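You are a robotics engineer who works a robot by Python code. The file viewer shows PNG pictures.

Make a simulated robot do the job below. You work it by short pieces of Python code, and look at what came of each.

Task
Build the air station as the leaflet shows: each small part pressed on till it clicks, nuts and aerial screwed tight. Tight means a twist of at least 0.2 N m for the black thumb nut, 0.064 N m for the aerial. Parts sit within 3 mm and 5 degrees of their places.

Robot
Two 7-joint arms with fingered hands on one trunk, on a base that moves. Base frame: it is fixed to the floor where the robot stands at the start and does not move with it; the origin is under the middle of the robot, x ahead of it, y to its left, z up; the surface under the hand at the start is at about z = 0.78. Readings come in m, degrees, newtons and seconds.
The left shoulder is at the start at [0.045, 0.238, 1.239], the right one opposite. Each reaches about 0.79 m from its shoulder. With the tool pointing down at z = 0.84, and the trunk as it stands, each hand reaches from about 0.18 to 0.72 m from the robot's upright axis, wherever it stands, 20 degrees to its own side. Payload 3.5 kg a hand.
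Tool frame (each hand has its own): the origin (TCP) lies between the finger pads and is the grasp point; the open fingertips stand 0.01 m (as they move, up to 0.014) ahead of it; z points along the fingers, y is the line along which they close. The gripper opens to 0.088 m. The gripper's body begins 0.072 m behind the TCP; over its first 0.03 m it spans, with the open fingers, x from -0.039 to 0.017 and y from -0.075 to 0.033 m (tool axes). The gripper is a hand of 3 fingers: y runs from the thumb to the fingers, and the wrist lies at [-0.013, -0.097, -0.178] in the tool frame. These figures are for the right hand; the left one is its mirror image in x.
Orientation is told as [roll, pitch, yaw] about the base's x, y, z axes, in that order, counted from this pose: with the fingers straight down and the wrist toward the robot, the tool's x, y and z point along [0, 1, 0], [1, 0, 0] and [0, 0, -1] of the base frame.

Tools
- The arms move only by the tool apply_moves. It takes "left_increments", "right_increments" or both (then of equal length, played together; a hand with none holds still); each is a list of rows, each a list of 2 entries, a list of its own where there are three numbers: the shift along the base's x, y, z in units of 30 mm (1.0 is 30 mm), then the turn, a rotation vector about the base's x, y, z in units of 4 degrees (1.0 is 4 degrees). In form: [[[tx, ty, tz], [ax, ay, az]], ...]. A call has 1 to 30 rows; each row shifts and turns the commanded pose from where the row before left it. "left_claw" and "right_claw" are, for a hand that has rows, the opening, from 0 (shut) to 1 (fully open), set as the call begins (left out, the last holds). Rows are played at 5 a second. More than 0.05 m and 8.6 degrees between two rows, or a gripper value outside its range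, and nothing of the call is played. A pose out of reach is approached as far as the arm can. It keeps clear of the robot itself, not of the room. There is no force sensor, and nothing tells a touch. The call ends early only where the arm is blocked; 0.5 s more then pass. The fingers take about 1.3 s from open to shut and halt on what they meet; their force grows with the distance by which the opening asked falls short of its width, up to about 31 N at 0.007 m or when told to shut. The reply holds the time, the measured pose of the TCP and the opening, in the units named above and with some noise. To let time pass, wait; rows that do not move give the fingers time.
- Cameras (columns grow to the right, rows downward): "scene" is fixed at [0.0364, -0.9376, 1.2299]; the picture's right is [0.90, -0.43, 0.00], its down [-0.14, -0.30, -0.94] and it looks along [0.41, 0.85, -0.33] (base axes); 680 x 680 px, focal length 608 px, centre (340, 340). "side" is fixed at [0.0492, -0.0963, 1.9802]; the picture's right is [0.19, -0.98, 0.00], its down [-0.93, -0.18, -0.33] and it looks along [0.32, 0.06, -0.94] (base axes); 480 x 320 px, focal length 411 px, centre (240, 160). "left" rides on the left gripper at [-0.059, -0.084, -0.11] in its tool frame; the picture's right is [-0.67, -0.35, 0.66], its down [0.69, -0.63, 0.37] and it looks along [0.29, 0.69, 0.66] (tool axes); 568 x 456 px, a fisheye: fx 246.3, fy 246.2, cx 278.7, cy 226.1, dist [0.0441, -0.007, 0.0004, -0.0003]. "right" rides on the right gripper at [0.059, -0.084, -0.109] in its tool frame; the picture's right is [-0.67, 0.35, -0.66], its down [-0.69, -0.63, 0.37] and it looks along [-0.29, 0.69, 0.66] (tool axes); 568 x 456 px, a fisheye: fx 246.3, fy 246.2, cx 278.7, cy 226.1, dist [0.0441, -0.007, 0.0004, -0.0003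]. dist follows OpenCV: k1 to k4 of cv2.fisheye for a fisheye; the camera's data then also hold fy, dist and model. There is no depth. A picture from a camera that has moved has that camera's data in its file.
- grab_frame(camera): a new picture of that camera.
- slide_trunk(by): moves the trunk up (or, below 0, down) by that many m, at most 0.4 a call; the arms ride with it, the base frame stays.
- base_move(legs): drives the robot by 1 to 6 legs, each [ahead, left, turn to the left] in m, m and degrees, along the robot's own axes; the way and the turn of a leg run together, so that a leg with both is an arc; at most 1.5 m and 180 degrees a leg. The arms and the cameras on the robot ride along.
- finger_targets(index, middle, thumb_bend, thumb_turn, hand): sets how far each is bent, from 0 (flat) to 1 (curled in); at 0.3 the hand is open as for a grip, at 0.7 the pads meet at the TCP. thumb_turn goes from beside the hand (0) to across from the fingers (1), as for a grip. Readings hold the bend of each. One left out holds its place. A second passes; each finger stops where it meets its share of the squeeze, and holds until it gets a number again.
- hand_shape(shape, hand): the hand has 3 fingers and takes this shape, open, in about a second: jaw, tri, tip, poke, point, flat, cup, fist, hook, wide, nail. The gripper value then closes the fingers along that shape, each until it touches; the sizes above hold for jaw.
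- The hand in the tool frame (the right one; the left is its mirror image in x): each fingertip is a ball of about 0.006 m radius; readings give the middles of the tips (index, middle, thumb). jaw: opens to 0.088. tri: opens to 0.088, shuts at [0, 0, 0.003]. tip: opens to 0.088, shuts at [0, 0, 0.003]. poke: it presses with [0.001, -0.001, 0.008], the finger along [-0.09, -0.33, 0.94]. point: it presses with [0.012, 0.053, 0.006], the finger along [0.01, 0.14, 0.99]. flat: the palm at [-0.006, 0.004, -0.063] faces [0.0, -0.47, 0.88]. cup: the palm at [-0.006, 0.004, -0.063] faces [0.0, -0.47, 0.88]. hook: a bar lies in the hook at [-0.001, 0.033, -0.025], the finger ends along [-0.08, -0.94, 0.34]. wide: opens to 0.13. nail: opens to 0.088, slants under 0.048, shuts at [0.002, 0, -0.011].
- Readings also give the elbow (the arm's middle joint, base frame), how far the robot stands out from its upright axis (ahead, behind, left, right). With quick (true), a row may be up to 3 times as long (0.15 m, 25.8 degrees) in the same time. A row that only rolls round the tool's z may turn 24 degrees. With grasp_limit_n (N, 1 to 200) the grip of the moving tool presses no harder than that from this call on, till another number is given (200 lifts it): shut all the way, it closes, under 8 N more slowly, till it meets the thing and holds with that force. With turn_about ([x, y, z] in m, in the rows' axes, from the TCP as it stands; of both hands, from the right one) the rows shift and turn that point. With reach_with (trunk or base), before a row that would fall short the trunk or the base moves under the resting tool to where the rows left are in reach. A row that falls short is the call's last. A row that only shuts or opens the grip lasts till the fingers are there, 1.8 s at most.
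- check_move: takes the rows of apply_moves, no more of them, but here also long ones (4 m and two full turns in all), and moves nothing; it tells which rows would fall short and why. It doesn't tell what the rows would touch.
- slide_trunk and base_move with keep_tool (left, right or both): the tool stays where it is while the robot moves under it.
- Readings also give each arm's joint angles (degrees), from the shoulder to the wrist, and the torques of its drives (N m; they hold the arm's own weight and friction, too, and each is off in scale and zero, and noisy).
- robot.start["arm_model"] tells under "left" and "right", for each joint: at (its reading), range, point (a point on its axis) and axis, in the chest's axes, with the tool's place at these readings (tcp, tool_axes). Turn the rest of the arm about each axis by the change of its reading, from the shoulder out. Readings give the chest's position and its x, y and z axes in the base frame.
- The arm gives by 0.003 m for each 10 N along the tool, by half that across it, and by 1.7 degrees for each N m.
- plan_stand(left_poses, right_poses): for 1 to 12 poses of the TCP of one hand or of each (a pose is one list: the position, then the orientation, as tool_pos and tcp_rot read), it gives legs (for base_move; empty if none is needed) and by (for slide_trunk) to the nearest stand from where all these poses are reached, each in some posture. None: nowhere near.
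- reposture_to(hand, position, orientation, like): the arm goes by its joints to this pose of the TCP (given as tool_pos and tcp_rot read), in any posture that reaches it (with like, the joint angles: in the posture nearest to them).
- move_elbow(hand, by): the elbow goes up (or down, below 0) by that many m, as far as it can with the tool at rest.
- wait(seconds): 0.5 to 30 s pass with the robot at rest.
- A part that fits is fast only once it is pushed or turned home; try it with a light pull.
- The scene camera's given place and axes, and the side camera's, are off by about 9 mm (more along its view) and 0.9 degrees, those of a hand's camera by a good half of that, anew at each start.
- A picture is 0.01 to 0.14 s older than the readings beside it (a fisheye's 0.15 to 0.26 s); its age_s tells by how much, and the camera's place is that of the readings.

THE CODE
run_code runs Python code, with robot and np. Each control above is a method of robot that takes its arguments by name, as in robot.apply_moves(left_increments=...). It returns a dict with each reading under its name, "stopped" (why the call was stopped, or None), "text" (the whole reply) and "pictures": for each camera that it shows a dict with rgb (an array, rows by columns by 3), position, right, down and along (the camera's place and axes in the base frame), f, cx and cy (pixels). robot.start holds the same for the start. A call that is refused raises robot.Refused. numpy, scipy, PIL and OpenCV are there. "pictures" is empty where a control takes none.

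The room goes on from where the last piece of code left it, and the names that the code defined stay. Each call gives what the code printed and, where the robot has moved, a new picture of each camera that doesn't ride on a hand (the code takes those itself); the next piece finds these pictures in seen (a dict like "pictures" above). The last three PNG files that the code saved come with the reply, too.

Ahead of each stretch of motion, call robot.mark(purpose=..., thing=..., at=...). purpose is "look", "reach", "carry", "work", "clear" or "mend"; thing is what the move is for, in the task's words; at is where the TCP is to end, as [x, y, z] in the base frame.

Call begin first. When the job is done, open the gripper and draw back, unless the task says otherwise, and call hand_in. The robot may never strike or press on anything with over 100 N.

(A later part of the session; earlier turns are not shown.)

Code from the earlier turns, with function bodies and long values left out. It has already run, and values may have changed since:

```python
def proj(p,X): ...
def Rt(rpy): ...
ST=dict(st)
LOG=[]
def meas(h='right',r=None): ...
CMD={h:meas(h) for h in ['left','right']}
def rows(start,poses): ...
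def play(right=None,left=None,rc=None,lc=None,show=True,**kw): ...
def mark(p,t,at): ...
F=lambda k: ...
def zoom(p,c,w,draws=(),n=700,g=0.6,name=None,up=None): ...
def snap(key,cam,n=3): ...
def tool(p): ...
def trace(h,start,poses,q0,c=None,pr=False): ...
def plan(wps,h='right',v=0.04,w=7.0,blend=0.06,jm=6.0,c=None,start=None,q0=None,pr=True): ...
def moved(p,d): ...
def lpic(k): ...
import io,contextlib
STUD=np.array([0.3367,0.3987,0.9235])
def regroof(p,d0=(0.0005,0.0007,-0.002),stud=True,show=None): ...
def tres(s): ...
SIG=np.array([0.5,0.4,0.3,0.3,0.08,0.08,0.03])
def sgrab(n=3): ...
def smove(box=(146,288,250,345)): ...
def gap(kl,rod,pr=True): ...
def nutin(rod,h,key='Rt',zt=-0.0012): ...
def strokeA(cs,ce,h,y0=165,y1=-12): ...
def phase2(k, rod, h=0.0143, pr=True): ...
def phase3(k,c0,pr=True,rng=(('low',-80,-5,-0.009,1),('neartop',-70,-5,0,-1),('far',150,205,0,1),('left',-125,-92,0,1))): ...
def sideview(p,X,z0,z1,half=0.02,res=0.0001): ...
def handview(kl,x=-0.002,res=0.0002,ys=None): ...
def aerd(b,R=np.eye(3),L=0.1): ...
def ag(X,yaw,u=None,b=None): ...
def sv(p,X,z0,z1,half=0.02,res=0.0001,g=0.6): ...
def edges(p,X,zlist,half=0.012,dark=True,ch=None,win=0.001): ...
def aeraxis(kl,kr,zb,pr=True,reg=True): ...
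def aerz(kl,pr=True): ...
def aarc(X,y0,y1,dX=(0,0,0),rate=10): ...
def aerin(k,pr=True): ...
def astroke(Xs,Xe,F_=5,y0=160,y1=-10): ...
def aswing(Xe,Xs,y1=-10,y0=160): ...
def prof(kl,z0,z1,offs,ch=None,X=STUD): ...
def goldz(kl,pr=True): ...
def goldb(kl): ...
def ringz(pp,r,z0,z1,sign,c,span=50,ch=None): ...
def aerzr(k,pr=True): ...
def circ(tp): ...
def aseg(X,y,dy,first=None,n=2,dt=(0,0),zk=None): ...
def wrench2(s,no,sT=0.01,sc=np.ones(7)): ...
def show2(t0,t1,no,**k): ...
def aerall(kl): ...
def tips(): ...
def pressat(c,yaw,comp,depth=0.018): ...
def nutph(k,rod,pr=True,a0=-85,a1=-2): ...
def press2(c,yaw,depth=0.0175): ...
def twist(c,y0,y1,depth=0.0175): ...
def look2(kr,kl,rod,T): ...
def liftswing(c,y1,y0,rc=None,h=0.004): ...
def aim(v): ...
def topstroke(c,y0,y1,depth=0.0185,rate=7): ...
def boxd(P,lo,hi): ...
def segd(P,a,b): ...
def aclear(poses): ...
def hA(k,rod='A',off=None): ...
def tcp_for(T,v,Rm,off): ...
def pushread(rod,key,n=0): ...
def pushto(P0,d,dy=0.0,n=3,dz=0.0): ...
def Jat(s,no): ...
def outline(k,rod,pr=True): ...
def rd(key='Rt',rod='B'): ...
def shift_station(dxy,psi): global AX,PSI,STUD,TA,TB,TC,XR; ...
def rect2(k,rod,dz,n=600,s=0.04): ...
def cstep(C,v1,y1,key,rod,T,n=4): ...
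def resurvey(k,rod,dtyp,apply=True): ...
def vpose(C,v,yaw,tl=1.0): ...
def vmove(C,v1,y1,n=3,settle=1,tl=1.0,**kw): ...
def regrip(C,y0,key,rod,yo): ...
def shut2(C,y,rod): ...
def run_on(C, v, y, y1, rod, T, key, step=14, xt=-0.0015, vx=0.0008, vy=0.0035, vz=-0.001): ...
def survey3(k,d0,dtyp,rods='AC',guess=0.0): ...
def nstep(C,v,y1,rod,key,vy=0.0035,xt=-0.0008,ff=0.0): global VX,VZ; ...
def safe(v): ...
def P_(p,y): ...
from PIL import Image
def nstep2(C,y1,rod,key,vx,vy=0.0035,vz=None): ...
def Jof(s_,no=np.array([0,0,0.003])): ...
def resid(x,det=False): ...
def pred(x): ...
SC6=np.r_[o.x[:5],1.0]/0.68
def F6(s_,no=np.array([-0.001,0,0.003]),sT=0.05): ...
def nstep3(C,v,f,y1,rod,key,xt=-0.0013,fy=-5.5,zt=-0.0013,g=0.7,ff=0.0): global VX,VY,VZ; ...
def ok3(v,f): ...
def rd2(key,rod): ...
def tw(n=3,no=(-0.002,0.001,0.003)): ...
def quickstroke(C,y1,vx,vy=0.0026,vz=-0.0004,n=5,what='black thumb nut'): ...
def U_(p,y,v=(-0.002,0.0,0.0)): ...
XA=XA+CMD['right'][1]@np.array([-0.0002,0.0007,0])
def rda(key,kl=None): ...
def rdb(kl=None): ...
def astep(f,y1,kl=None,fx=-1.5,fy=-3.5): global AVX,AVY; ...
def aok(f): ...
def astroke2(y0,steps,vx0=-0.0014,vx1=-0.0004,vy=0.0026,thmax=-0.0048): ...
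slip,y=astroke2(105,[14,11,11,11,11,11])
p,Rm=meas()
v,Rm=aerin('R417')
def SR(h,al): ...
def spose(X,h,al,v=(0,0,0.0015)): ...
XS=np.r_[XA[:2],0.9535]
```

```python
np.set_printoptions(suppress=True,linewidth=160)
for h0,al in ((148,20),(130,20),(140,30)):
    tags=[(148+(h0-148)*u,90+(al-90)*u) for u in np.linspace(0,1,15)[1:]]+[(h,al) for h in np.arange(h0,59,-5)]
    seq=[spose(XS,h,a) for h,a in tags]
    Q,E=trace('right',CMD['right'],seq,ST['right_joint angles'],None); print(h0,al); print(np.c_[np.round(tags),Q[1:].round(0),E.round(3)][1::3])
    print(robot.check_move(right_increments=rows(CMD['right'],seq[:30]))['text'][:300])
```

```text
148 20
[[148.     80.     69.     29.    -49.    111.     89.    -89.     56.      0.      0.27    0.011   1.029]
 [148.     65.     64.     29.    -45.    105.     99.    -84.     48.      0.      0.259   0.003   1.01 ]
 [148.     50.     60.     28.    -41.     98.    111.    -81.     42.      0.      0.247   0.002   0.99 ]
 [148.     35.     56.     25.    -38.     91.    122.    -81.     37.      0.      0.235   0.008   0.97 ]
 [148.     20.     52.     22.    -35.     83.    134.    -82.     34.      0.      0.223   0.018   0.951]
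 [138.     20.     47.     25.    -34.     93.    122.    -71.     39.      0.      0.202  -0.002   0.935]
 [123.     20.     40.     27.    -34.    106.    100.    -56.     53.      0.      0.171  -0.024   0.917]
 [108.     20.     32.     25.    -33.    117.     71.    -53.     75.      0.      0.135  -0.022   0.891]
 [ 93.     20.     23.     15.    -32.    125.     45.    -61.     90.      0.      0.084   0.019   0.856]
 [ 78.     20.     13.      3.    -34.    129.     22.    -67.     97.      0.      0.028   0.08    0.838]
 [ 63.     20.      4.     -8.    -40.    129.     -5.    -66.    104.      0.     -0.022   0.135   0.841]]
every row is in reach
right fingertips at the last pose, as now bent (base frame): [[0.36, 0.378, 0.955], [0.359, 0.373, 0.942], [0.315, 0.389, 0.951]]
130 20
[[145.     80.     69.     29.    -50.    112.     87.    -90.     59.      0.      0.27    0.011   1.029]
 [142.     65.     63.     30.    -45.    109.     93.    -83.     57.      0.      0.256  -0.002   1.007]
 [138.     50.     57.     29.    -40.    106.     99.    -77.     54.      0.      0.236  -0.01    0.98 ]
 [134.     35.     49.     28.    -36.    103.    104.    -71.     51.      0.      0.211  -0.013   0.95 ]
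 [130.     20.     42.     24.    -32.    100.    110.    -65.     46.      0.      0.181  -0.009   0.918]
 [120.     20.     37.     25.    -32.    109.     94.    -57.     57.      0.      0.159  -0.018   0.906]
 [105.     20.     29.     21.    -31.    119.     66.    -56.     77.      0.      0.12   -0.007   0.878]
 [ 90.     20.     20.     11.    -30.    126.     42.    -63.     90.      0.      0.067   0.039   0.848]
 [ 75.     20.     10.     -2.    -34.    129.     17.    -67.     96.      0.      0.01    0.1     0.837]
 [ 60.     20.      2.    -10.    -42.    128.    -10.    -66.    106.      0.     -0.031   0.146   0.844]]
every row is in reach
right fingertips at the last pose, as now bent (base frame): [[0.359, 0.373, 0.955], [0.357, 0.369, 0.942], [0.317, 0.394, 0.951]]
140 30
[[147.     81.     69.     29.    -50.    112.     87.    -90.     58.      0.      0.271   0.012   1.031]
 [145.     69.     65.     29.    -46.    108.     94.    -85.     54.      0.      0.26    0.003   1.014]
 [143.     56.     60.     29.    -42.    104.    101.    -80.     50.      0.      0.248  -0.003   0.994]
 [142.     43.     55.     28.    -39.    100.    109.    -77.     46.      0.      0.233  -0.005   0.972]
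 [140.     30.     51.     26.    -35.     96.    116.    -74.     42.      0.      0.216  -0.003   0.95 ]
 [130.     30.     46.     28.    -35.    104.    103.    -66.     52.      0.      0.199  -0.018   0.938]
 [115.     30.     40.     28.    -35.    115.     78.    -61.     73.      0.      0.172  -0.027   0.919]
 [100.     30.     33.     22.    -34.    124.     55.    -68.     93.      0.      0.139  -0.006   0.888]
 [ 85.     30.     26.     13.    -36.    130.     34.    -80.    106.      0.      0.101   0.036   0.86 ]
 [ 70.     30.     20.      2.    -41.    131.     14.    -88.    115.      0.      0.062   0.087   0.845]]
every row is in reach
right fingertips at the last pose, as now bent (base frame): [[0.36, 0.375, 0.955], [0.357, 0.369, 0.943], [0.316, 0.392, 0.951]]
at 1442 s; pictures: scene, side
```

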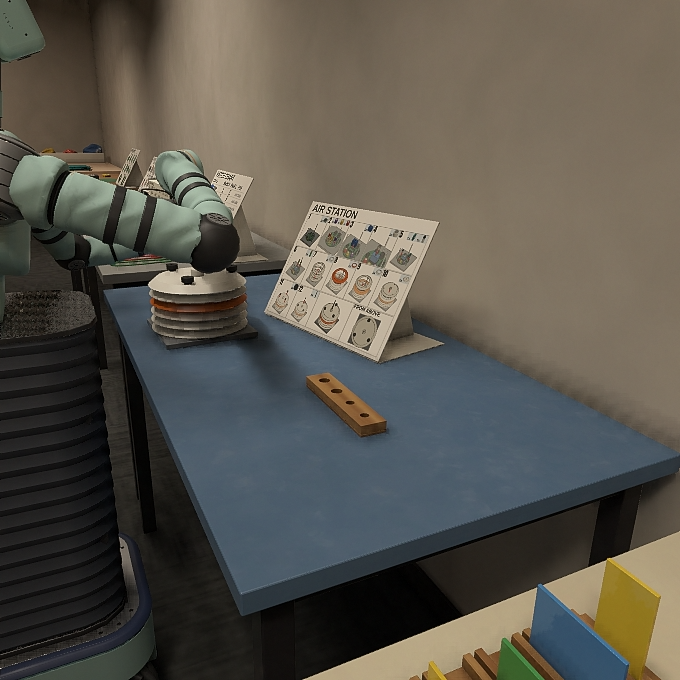

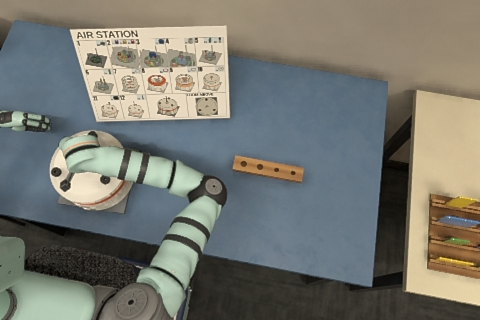

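```python
XS=np.r_[STUD[:2]+[0.0006,0.0004],0.9505]
VS=np.array([-0.002,0.0003,0.0023])
p0,R0=CMD['right']; print(p0, R0.T@(np.r_[XS[:2],p0[2]]-p0))
al=[88,83,76,68,60,52,44,36,29,24,21,20]; dz=[0.017,0.024,0.026,0.026,0.024,0.020,0.014,0.009,0.004,0.0015,0.0003,0]
s=[spose(XS+[0,0,d],148+2*i/11,a,VS) for i,(a,d) in enumerate(zip(al,dz))]
for p,Rm in s: print((Rm.T@(np.r_[STUD[:2],1.0235]-p)*1000).round(0),end=' ')
mark('reach','aerial',s[-1][0])
play(right=s+[s[-1]]*2,rc=0.38); print(tips(),F6(LOG[-1])[0].round(1))
snap('R418','right',n=8); snap('L234','left',n=8); smove()
Image.fromarray(np.hstack([zoom(F('R418'),np.r_[STUD[:2],0.95],0.09,(),n=800,g=0.55)['rgb'],zoom(F('L234'),np.r_[STUD[:2],0.96],0.11,(),n=800,g=0.55)['rgb']])).save('/tmp/a.png')
Image.fromarray(F('R418')['rgb']).resize((1136,912)).save('/tmp/b.png')
```

```text
[0.3352 0.381  0.9587] [-0.0024  0.0012  0.    ]
[  0.  -0. -54.] [  4.  -0. -46.] [ 10.  -0. -43.] [ 16.  -0. -41.] [ 23.  -0. -40.] [ 31.  -0. -39.] [ 41.  -0. -38.] [ 50.  -0. -35.] [ 59.  -0. -31.] [ 63.  -0. -26.] [ 66.  -0. -23.] [ 67.  -0. -22.] t1445.1 right [0.3384 0.3796 0.9522] [69.7  0.2 60.1] err mm [-0.6 -0.1 -1. ] w 0.034 q [53, 22, -36, 82, 136, -85, 34] el [0.23, 0.02, 0.95]
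[[4.8, 22.9, 3.6], [-8.6, 22.7, 3.8], [-0.1, -23.7, 2.8]] [-0.1 -0.5 -0.2]
   station shift in scene picture, mm [-0.52  0.09]
at 1445 s; pictures: scene, side, a.png, b.png
```

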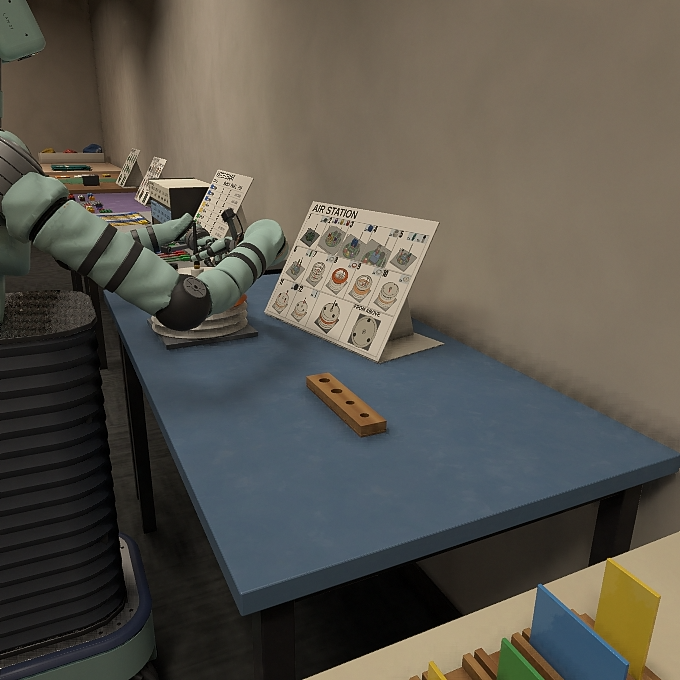

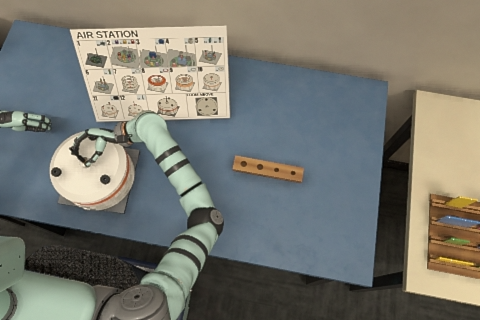

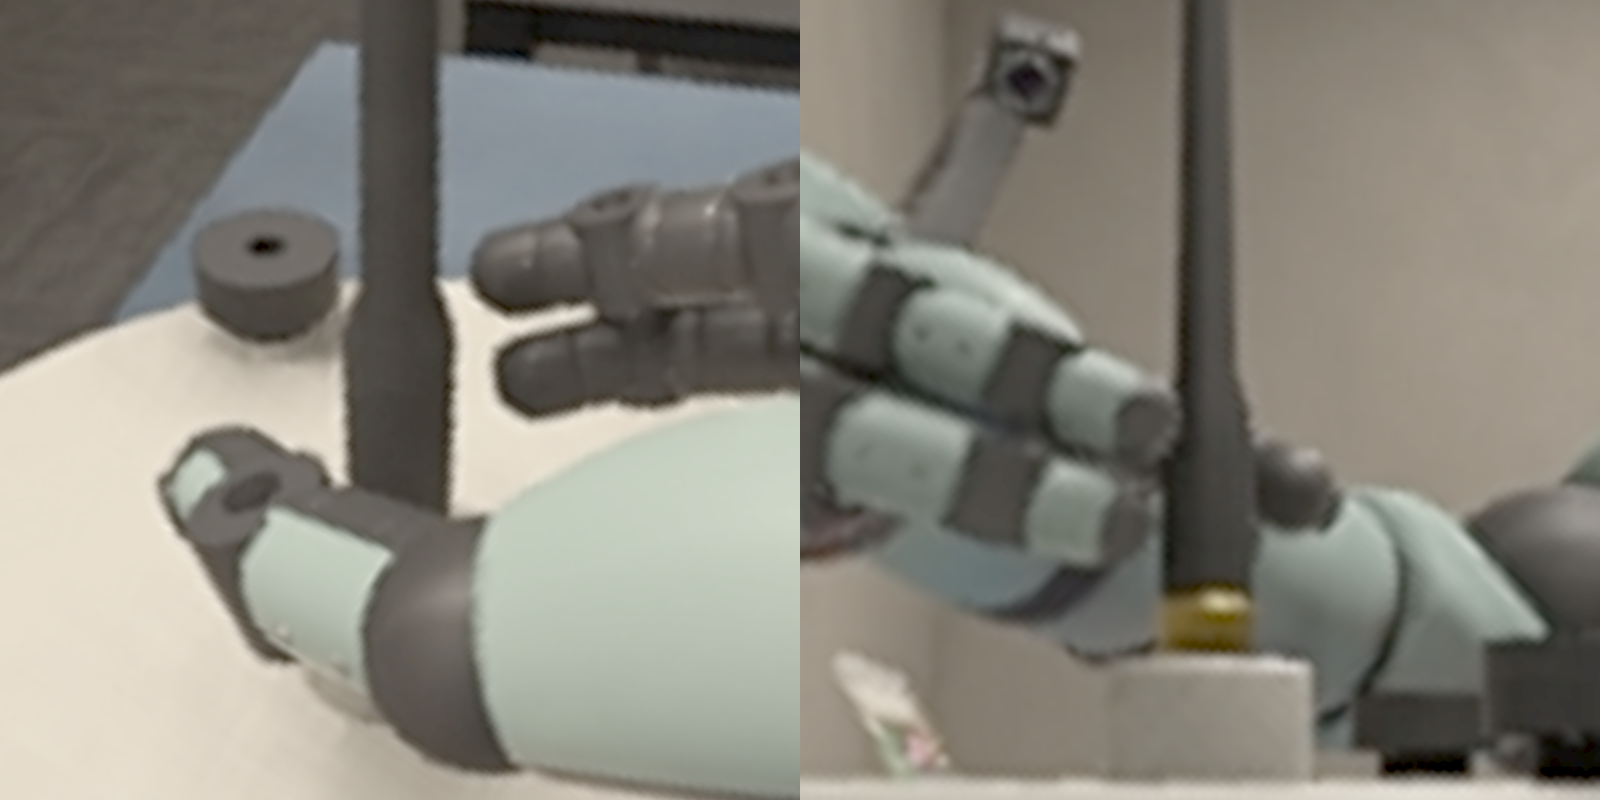

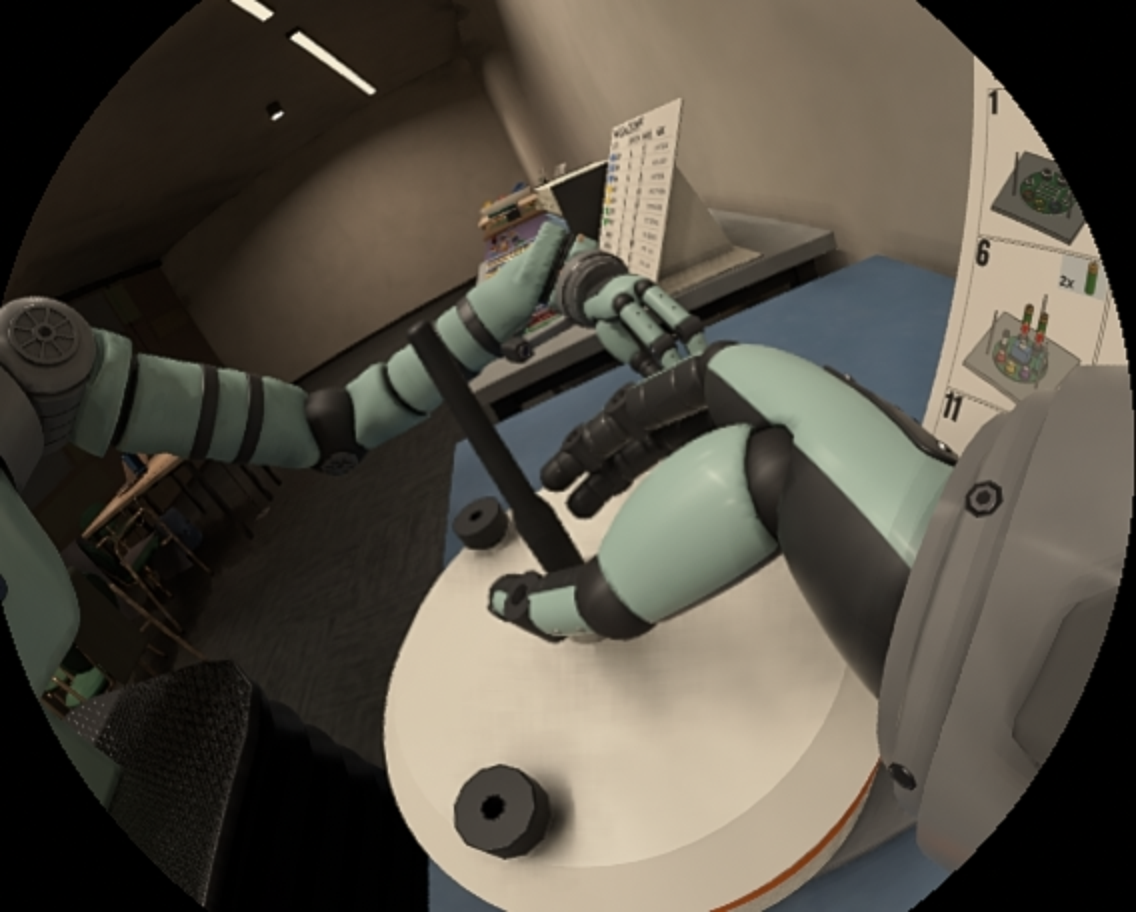

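```python
def aside(k,pr=True,zl=np.arange(0.968,0.981,0.003)):
    p=F(k)
    with contextlib.redirect_stdout(io.StringIO()): d=regroof(p)
    pp=moved(p,d); t,Rm=tool(p); er,sr=edges(pp,STUD,zl,ch=2,half=0.008); off=np.median(er[:,1]); X=np.r_[STUD[:2],0.0]+sr*off
    t=t+d[:3]; u=Rm.T@np.array([0,0,1.]); X[2]=t[2]; v=Rm.T@(X-t); v=v+u*(-0.002-v[0])/u[0]
    if pr: print('   reg',(d[:3]*1000).round(1),'aerial in tool',(v*1000).round(1),'lateral %.1f'%(off*1000),'widths',(er[:,2]*1000).round(1))
    return v
v=aside('R418')
# overlay of the tips as read, in both pictures
from PIL import ImageDraw
out=[]
for k in ('R418','L234'):
    p=F(k) if k[0]=='R' else lpic(k)
    q=zoom(p,np.r_[STUD[:2],0.95],0.08,(),n=800,g=0.55); im=Image.fromarray(q['rgb']); dr=ImageDraw.Draw(im); t,Rm=meas()
    for P in t+np.array(ST['right_fingertips'])@Rm.T:
        u=proj(q,P); dr.ellipse([u[0]-4,u[1]-4,u[0]+4,u[1]+4],outline='red')
    dr.line([tuple(proj(q,np.r_[STUD[:2],z])) for z in (0.925,0.99)],fill='cyan'); out.append(np.array(im))
Image.fromarray(np.hstack(out)).save('/tmp/a.png')
```

```text
reg [ 0.6 -1.6 -0.3] aerial in tool [-2.   0.4  2.7] lateral 0.1 widths [-3.3  8.5  8.3  8.3  8.2]
at 1445 s; pictures: a.png
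```

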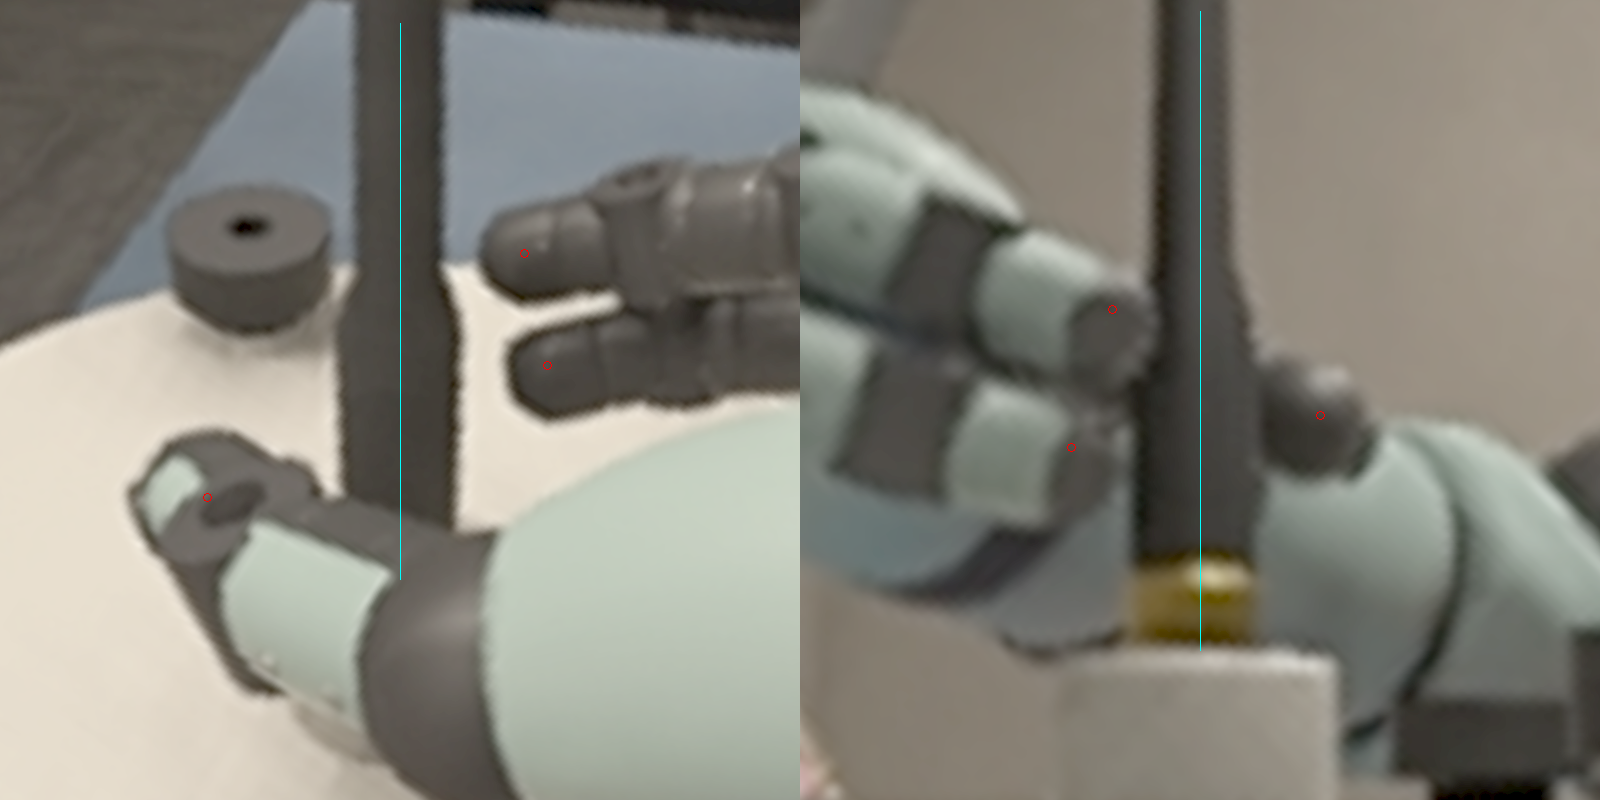

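```python
XS=XS+CMD['right'][1]@np.array([0,0.0001,0.0004])*[1,1,0]+[0,0,0.0005]
AL=13; SV=np.array([-0.002,0.0,0.002]); SH=150.0
def smv(h1,v1,n=3,settle=0,**kw):
    global SH,SV
    w=np.ones(n); w[0]=0.7; w[-1]=0.6; f=np.cumsum(w)/w.sum(); v1=np.array(v1,float)
    s=[spose(XS,SH+(h1-SH)*u,AL,SV+(v1-SV)*u) for u in f]; play(right=s+[s[-1]]*settle,show=False,**kw); SH,SV=h1,v1
def srd(key=None):
    s_=LOG[-1]; J=Jof(s_,np.array([-0.002,0,0.002])); t=tres(s_)/np.r_[SC6,1.03]; sg=SIG/np.r_[SC6,1.03]
    A=np.vstack([J/sg[:,None],np.diag([1/50,1/50,1/50,1/0.3,1/0.05,1/0.1])]); sol=np.linalg.lstsq(A,np.r_[t/sg,np.zeros(6)],rcond=None)[0]; Rm=Rt(ST['right_tcp_rot'])
    print('t%.1f h %.0f'%(ST['time'],SH),'F',sol[:3].round(1),'cw twist %.2f'%-sol[3],'err',(Rm.T@(meas()[0]-CMD['right'][0])*1000).round(1),tips(),'w',ST['right_gripper_width']); v=None
    if key: snap(key,'right',n=6); v=aside(key)
    return sol[:3],v
SREF=sgrab()
mark('work','aerial',spose(XS,100,AL,SV)[0])
s=[spose(XS,150,a,SV) for a in (17,14,13)]
play(right=s+[s[-1]]*3,rc=0.0,grasp_limit_n=7,show=False); f,v=srd('R419')
```

```text
t1446.6 h 150 F [-0.6 -3.  -0.5] cw twist 0.06 err [-1.9 -0.1  1.1] [[4.8, 9.2, 4.2], [-8.8, 10.1, 3.7], [-0.2, -12.4, 2.7]] w 0.0066
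   reg [ 1.3 -0.9  0.4] aerial in tool [-2.  -0.4  2.2] lateral 0.2 widths [8.5 8.4 8.3 8.1 8. ]
at 1447 s; pictures: scene, side
```

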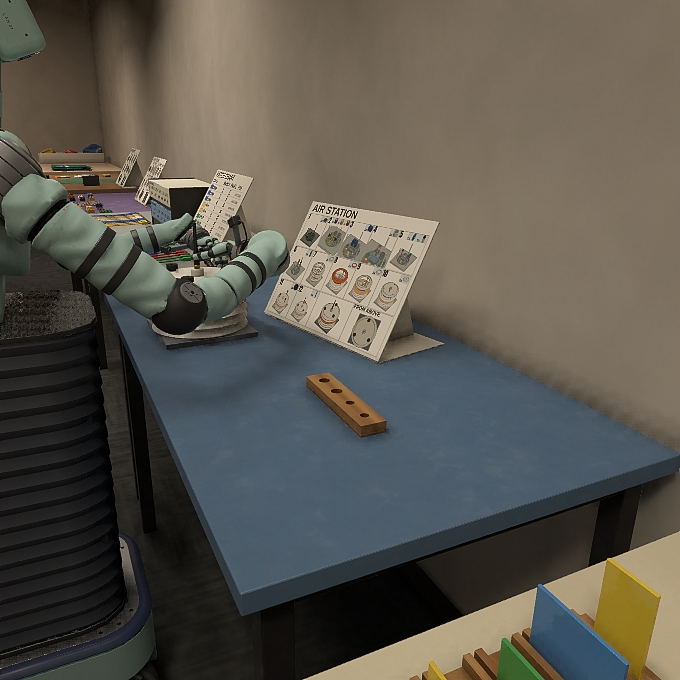

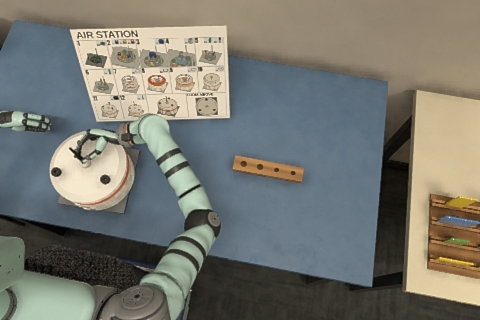

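```python
smv(138,(-0.002,0.0005,0.0018),n=5,rc=0.0,grasp_limit_n=200); f,v=srd('R420'); smove()
Image.fromarray(np.hstack([zoom(F(k),np.r_[STUD[:2],0.95],0.07,(),n=700,g=0.55)['rgb'] for k in ('R419','R420')])).save('/tmp/a.png')
```

```text
t1447.9 h 138 F [ 0.5 -0.5 -3.5] cw twist 0.04 err [-1.1 -0.   4.7] [[5.5, 7.7, 2.0], [-5.4, 9.7, 4.3], [0.1, -9.1, 2.2]] w 0.0049
   reg [ 1.9 -1.8  1.1] aerial in tool [-2.   0.5 -0.4] lateral 0.3 widths [ 8.6  8.5  8.4  8.4 -2. ]
   station shift in scene picture, mm [-0.72  1.81]
at 1448 s; pictures: scene, side, a.png
```

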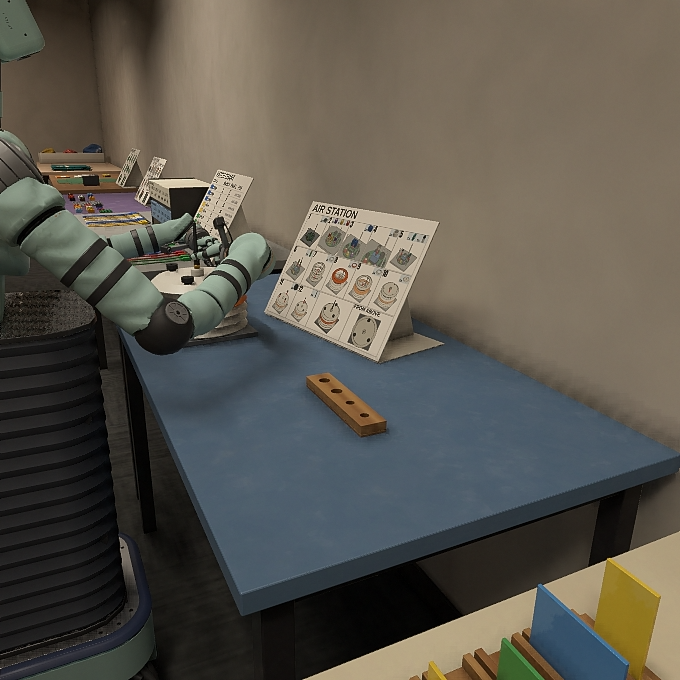

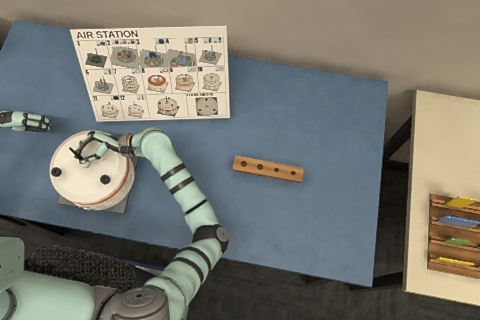

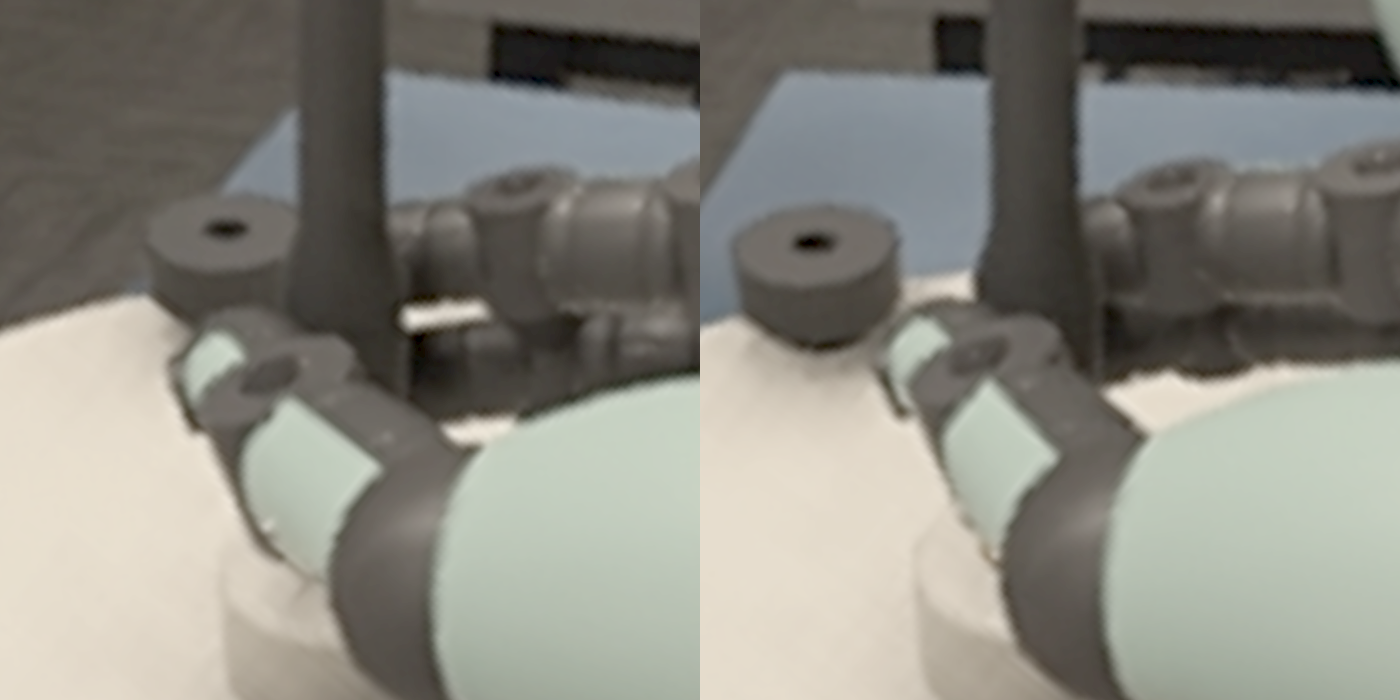

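```python
smv(126,(-0.002,0.0005,0.0025),n=3); f,v=srd('R421'); print(ST['right_elbow'])
Image.fromarray(np.hstack([zoom(F(k),np.r_[STUD[:2],0.95],0.07,(),n=700,g=0.55)['rgb'] for k in ('R420','R421')])).save('/tmp/a.png')
```

```text
t1448.9 h 126 F [ 0.2 -3.4 -7.9] cw twist 0.29 err [-0.2 -2.1  5.1] [[5.2, 6.5, 2.6], [-8.3, 9.0, 3.2], [1.7, -9.0, 0.8]] w 0.005
   reg [ 1.6 -0.3 -1.9] aerial in tool [-2.   0.  -2.2] lateral -0.0 widths [ 8.5  8.5  8.3  8.1 -8.6]
[0.1613, -0.0135, 0.9029]
at 1449 s; pictures: scene, side, a.png
```

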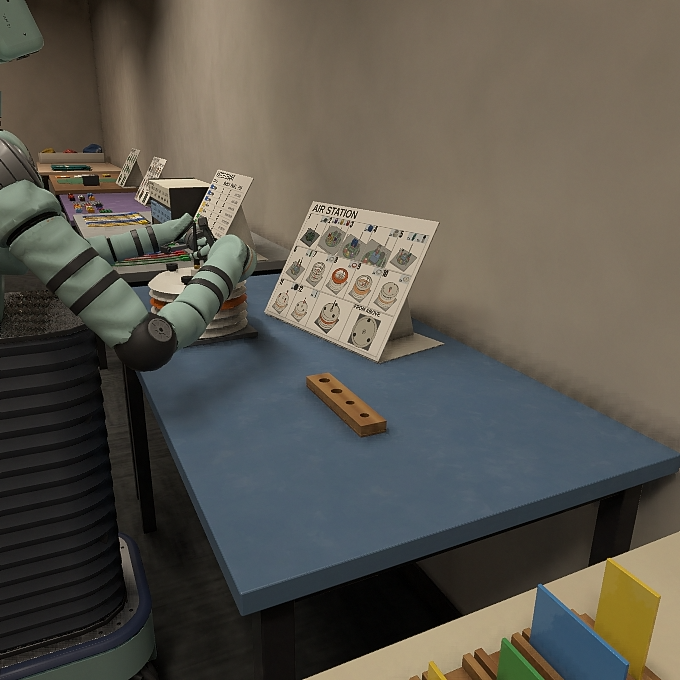

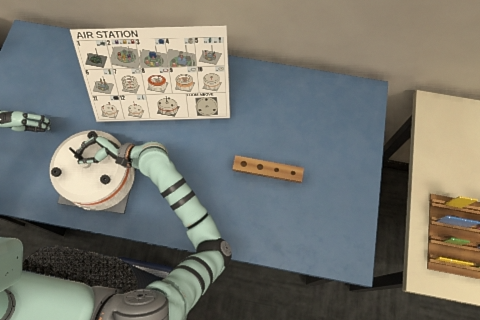

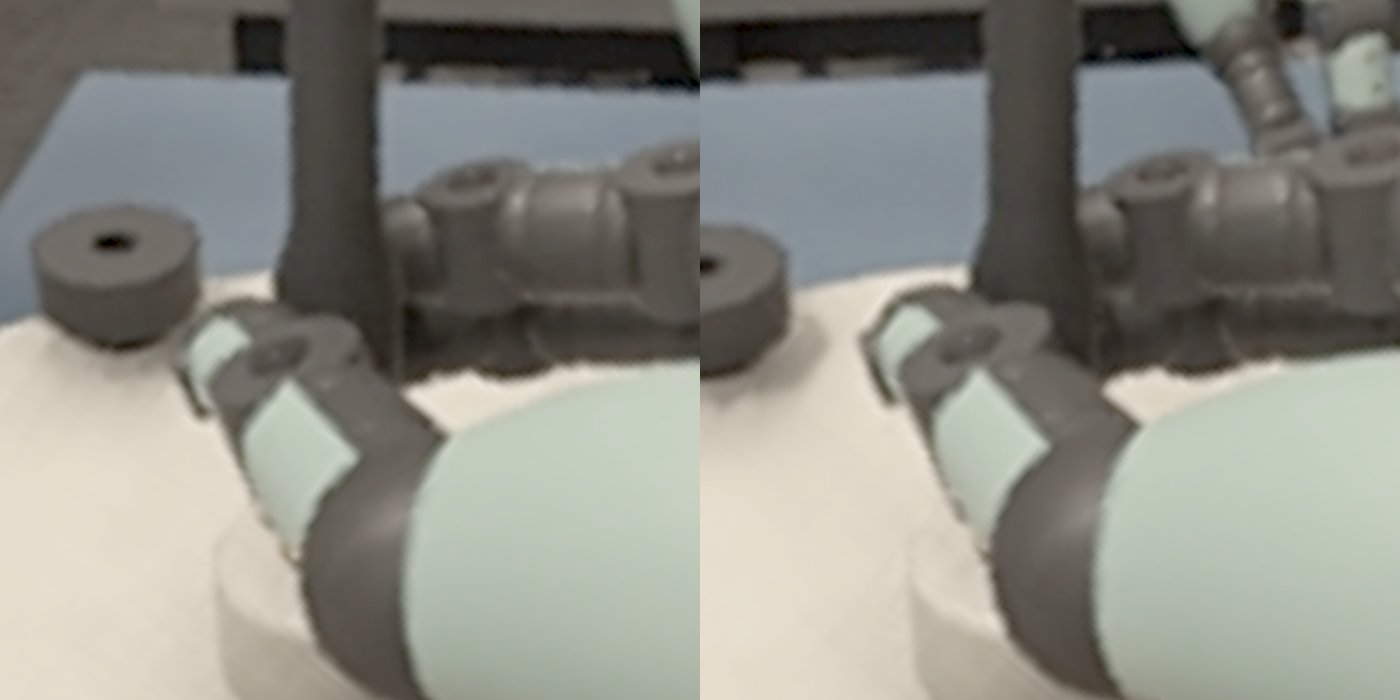

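```python
mark('reach','aerial',spose(XS,130,AL,(-0.002,0,0.0042))[0])
smv(127,(-0.002,0.0,0.002),n=2,settle=0,rc=0.27)
smv(132,(-0.002,-0.0003,0.0043),n=2,settle=1); f,v=srd('R422')
```

```text
t1450.7 h 132 F [ 0.1 -1.5 -0.6] cw twist 0.11 err [-2.3  0.9  1.6] [[5.9, 18.2, 2.4], [-9.5, 18.3, 2.7], [-0.2, -18.9, 2.5]] w 0.0257
   reg [ 0.  -1.2  0.1] aerial in tool [-2.  -0.5  4. ] lateral 0.2 widths [ 8.6  8.4  8.5  8.2 -9. ]
at 1451 s; pictures: scene, side
```

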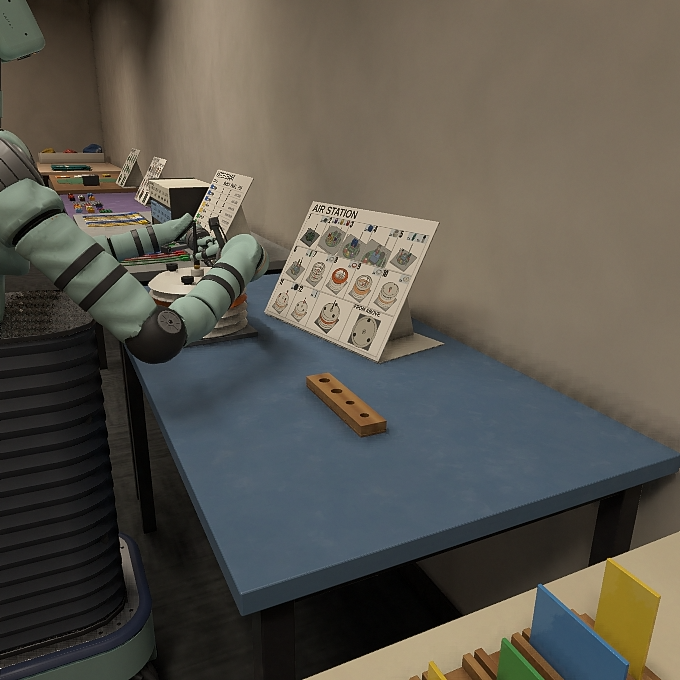

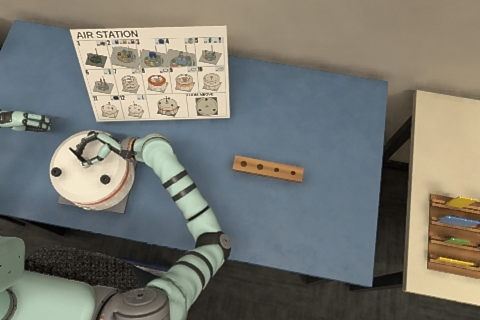

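```python
mark('work','aerial',spose(XS,104,AL,SV)[0])
smv(132,(-0.002,-0.0003,0.0041),n=2,settle=2,rc=0.0,grasp_limit_n=7); f,v=srd()
smv(121,(-0.002,0.0003,0.0036),n=4,rc=0.0,grasp_limit_n=200); f,v=srd('R423'); print('lat',0.8*v[1]*1000-0.6*v[2]*1000,ST['right_elbow'])
Image.fromarray(np.hstack([zoom(F(k),np.r_[STUD[:2],0.95],0.07,(),n=700,g=0.55)['rgb'] for k in ('R422','R423')])).save('/tmp/a.png')
```

```text
t1452.4 h 132 F [-0.4 -1.5 -0.1] cw twist -0.14 err [-2.3  1.2  1.6] [[5.5, 9.2, 3.2], [-9.0, 9.2, 3.4], [0.2, -12.2, 2.4]] w 0.0093
t1453.5 h 121 F [ 2.  -1.7  1.8] cw twist 0.16 err [-1.1 -0.4 -1.4] [[5.5, 9.2, 3.2], [-13.4, 9.8, 3.1], [-0.5, -8.8, 1.7]] w 0.0057
   reg [ 0.4 -0.9 -0.8] aerial in tool [-2.  -0.5  5.4] lateral 0.1 widths [ 8.5  8.4  8.3  8.2 -8.8]
lat -3.6214826763290904 [0.1512, -0.0211, 0.8996]
at 1454 s; pictures: scene, side, a.png
```

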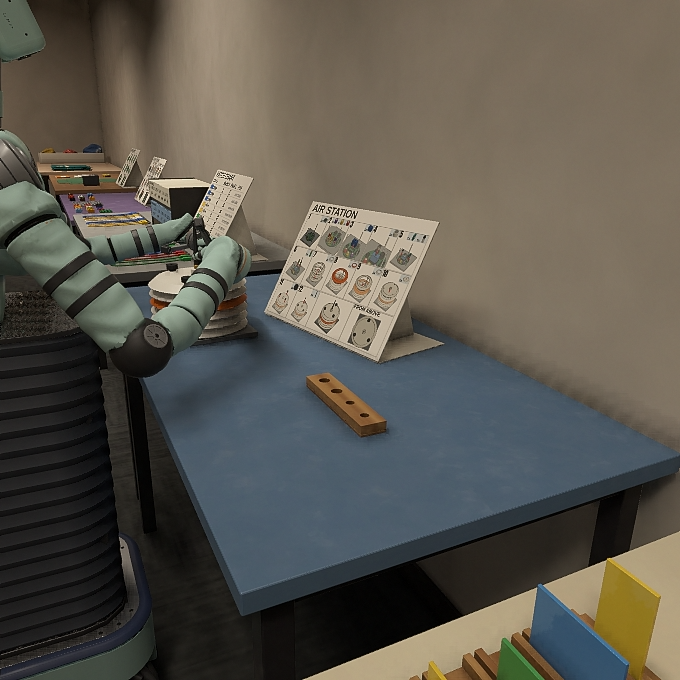

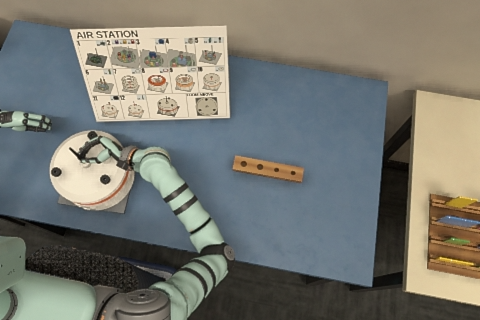

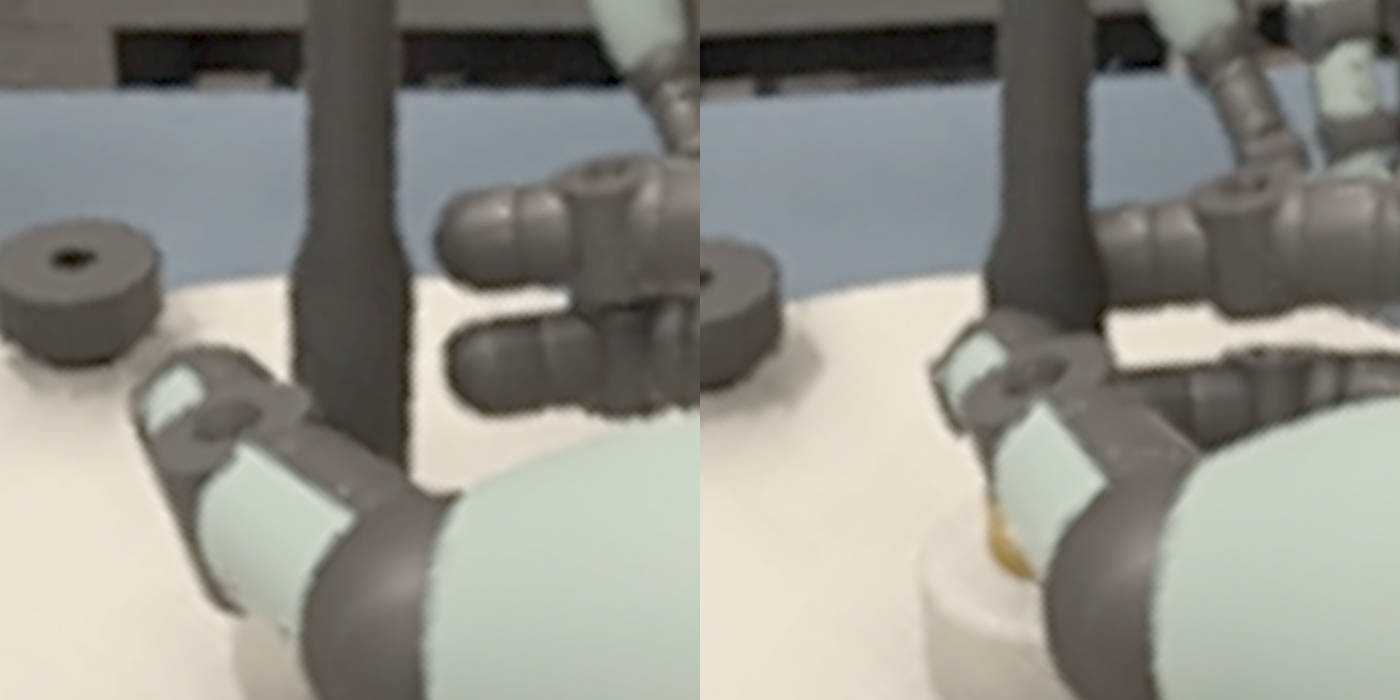

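```python
smv(110,(-0.002,0.0003,-0.0003),n=4); f,v=srd('R424'); print('lat',0.8*v[1]*1000-0.6*v[2]*1000,ST['right_elbow'])
Image.fromarray(np.hstack([zoom(F(k),np.r_[STUD[:2],0.95],0.07,(),n=700,g=0.55)['rgb'] for k in ('R423','R424')])).save('/tmp/a.png')
```

```text
t1454.8 h 110 F [ 0.9 -0.1  9.4] cw twist -0.18 err [-2.2  0.  -7. ] [[5.2, 7.6, 3.1], [-12.7, 8.7, 2.9], [-0.5, -8.8, 1.7]] w 0.0056
   reg [ 0.5 -0.1 -0.6] aerial in tool [-2.  -0.1  5.9] lateral 0.8 widths [ 9.  12.   9.9  8.3 -3.6]
lat -3.5745788357443105 [0.1261, -0.0234, 0.8861]
at 1455 s; pictures: scene, side, a.png
```

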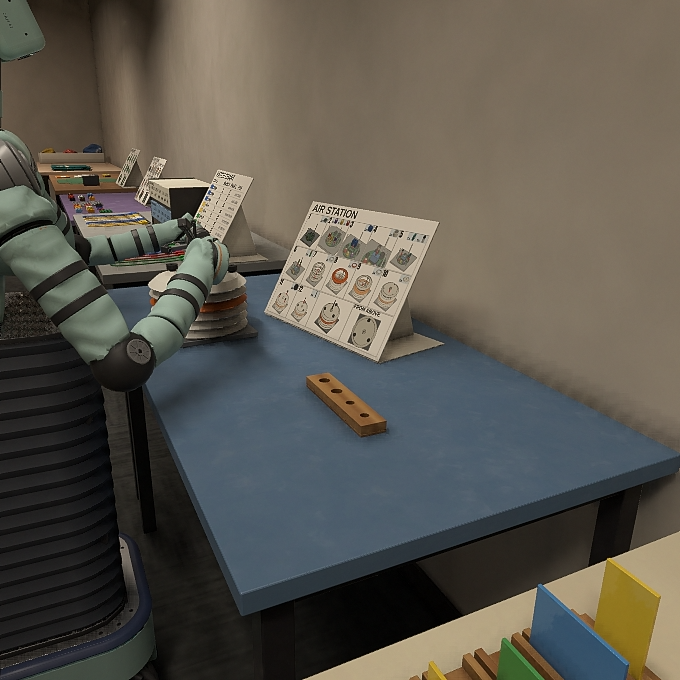

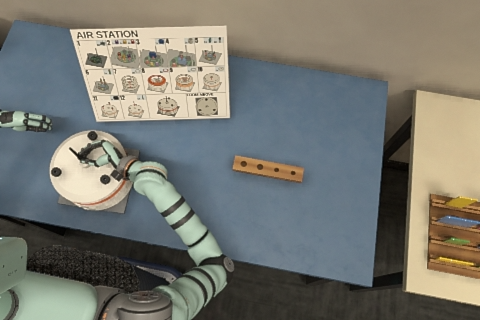

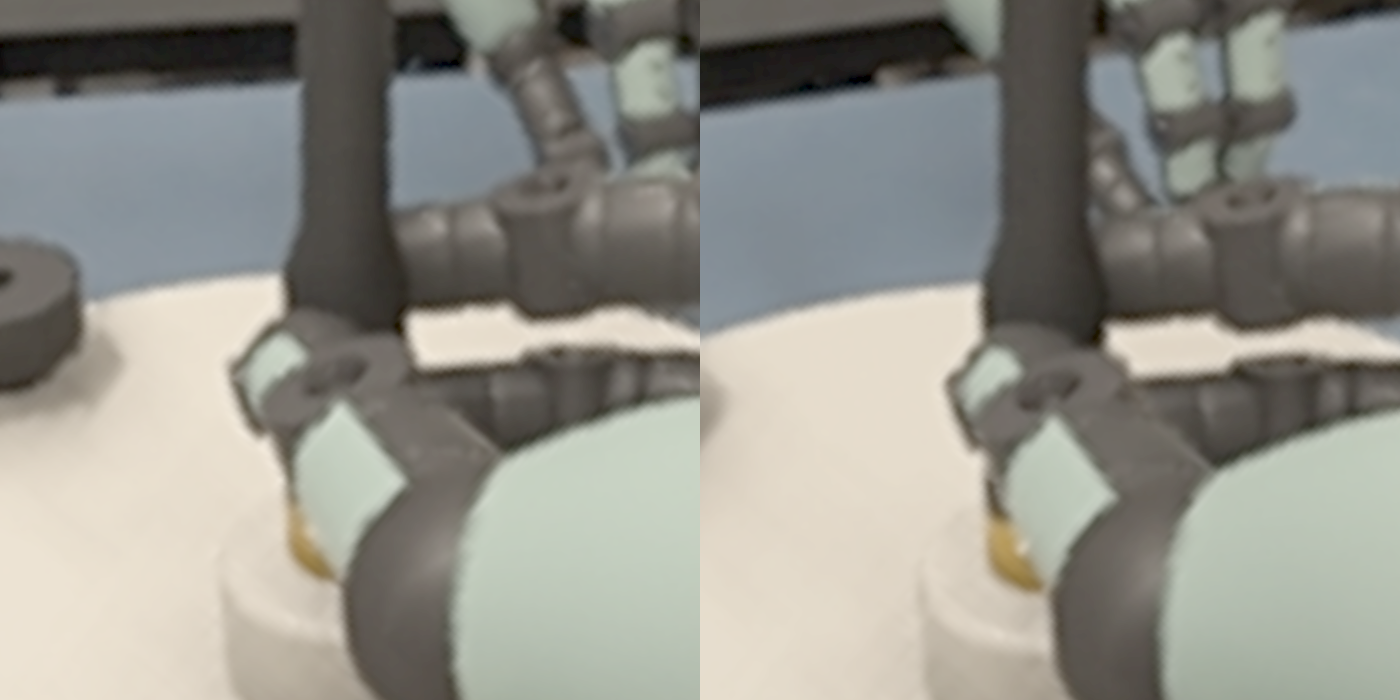

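```python
p1,R1=spose(XS,110,AL,(-0.002,0,0.004))
end=(np.array([0.385,0.17,1.01]),SR(105,22))
w=[(p1-R1[:,2]*0.05+[0,0,0.004],R1),end]
s=plan(w,start=(p1,R1),blend=0.05)
print([tuple((Rm.T@(np.r_[STUD[:2],p[2]]-p)*1000).round(0)[1:]) for p,Rm in s[:5]])
print(robot.check_move(right_increments=rows(CMD['right'],[(p1,R1)]+s))['text'][:200])
mark('clear','aerial',end[0])
smv(110.5,(-0.002,0.0,0.004),n=2,settle=0,rc=0.45); print(tips())
play(right=s+[s[-1]],rc=0.9)
snap('R425','right',n=6); snap('L235','left',n=8); aerall('L235')
Image.fromarray(np.hstack([zoom(F('R425'),np.r_[STUD[:2],0.9],0.3,(),n=800,g=0.7)['rgb'],zoom(F('L235'),np.r_[STUD[:2],0.9],0.3,(),n=800,g=0.7)['rgb']])).save('/tmp/a.png')
```

```text
rows 9 q2 max 53 q range [26, 25, -32, 114, 80, -58, 53] [31, 53, -10, 117, 116, -47, 64] end [26, 53, -10, 115, 116, -58, 53] ikerr 0.0001 elbow z min 0.89 end el [ 0.1  -0.15  0.97]
[(np.float64(-1.0), np.float64(13.0)), (np.float64(-0.0), np.float64(31.0)), (np.float64(1.0), np.float64(52.0)), (np.float64(3.0), np.float64(81.0)), (np.float64(6.0), np.float64(111.0))]
every row is in reach
right fingertips at the last pose, as now bent (base frame): [[0.391, 0.177, 1.012], [0.393, 0.171, 0.996], [0.376, 0.168, 1.007]]
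[[4.6, 14.0, 2.9], [-12.2, 14.3, 3.4], [-0.4, -13.2, 1.1]]
t1458.7 right [0.3859 0.1705 1.0091] [67.9  0.1 14.9] err mm [ 0.9  0.5 -0.9] w 0.0785 q [26, 54, -10, 115, 116, -57, 53] el [0.1, -0.16, 0.98]
L235 gold 24.73 (24.64 24.50) tip 115.39 roof 908.50
at 1459 s; pictures: scene, side, a.png
```

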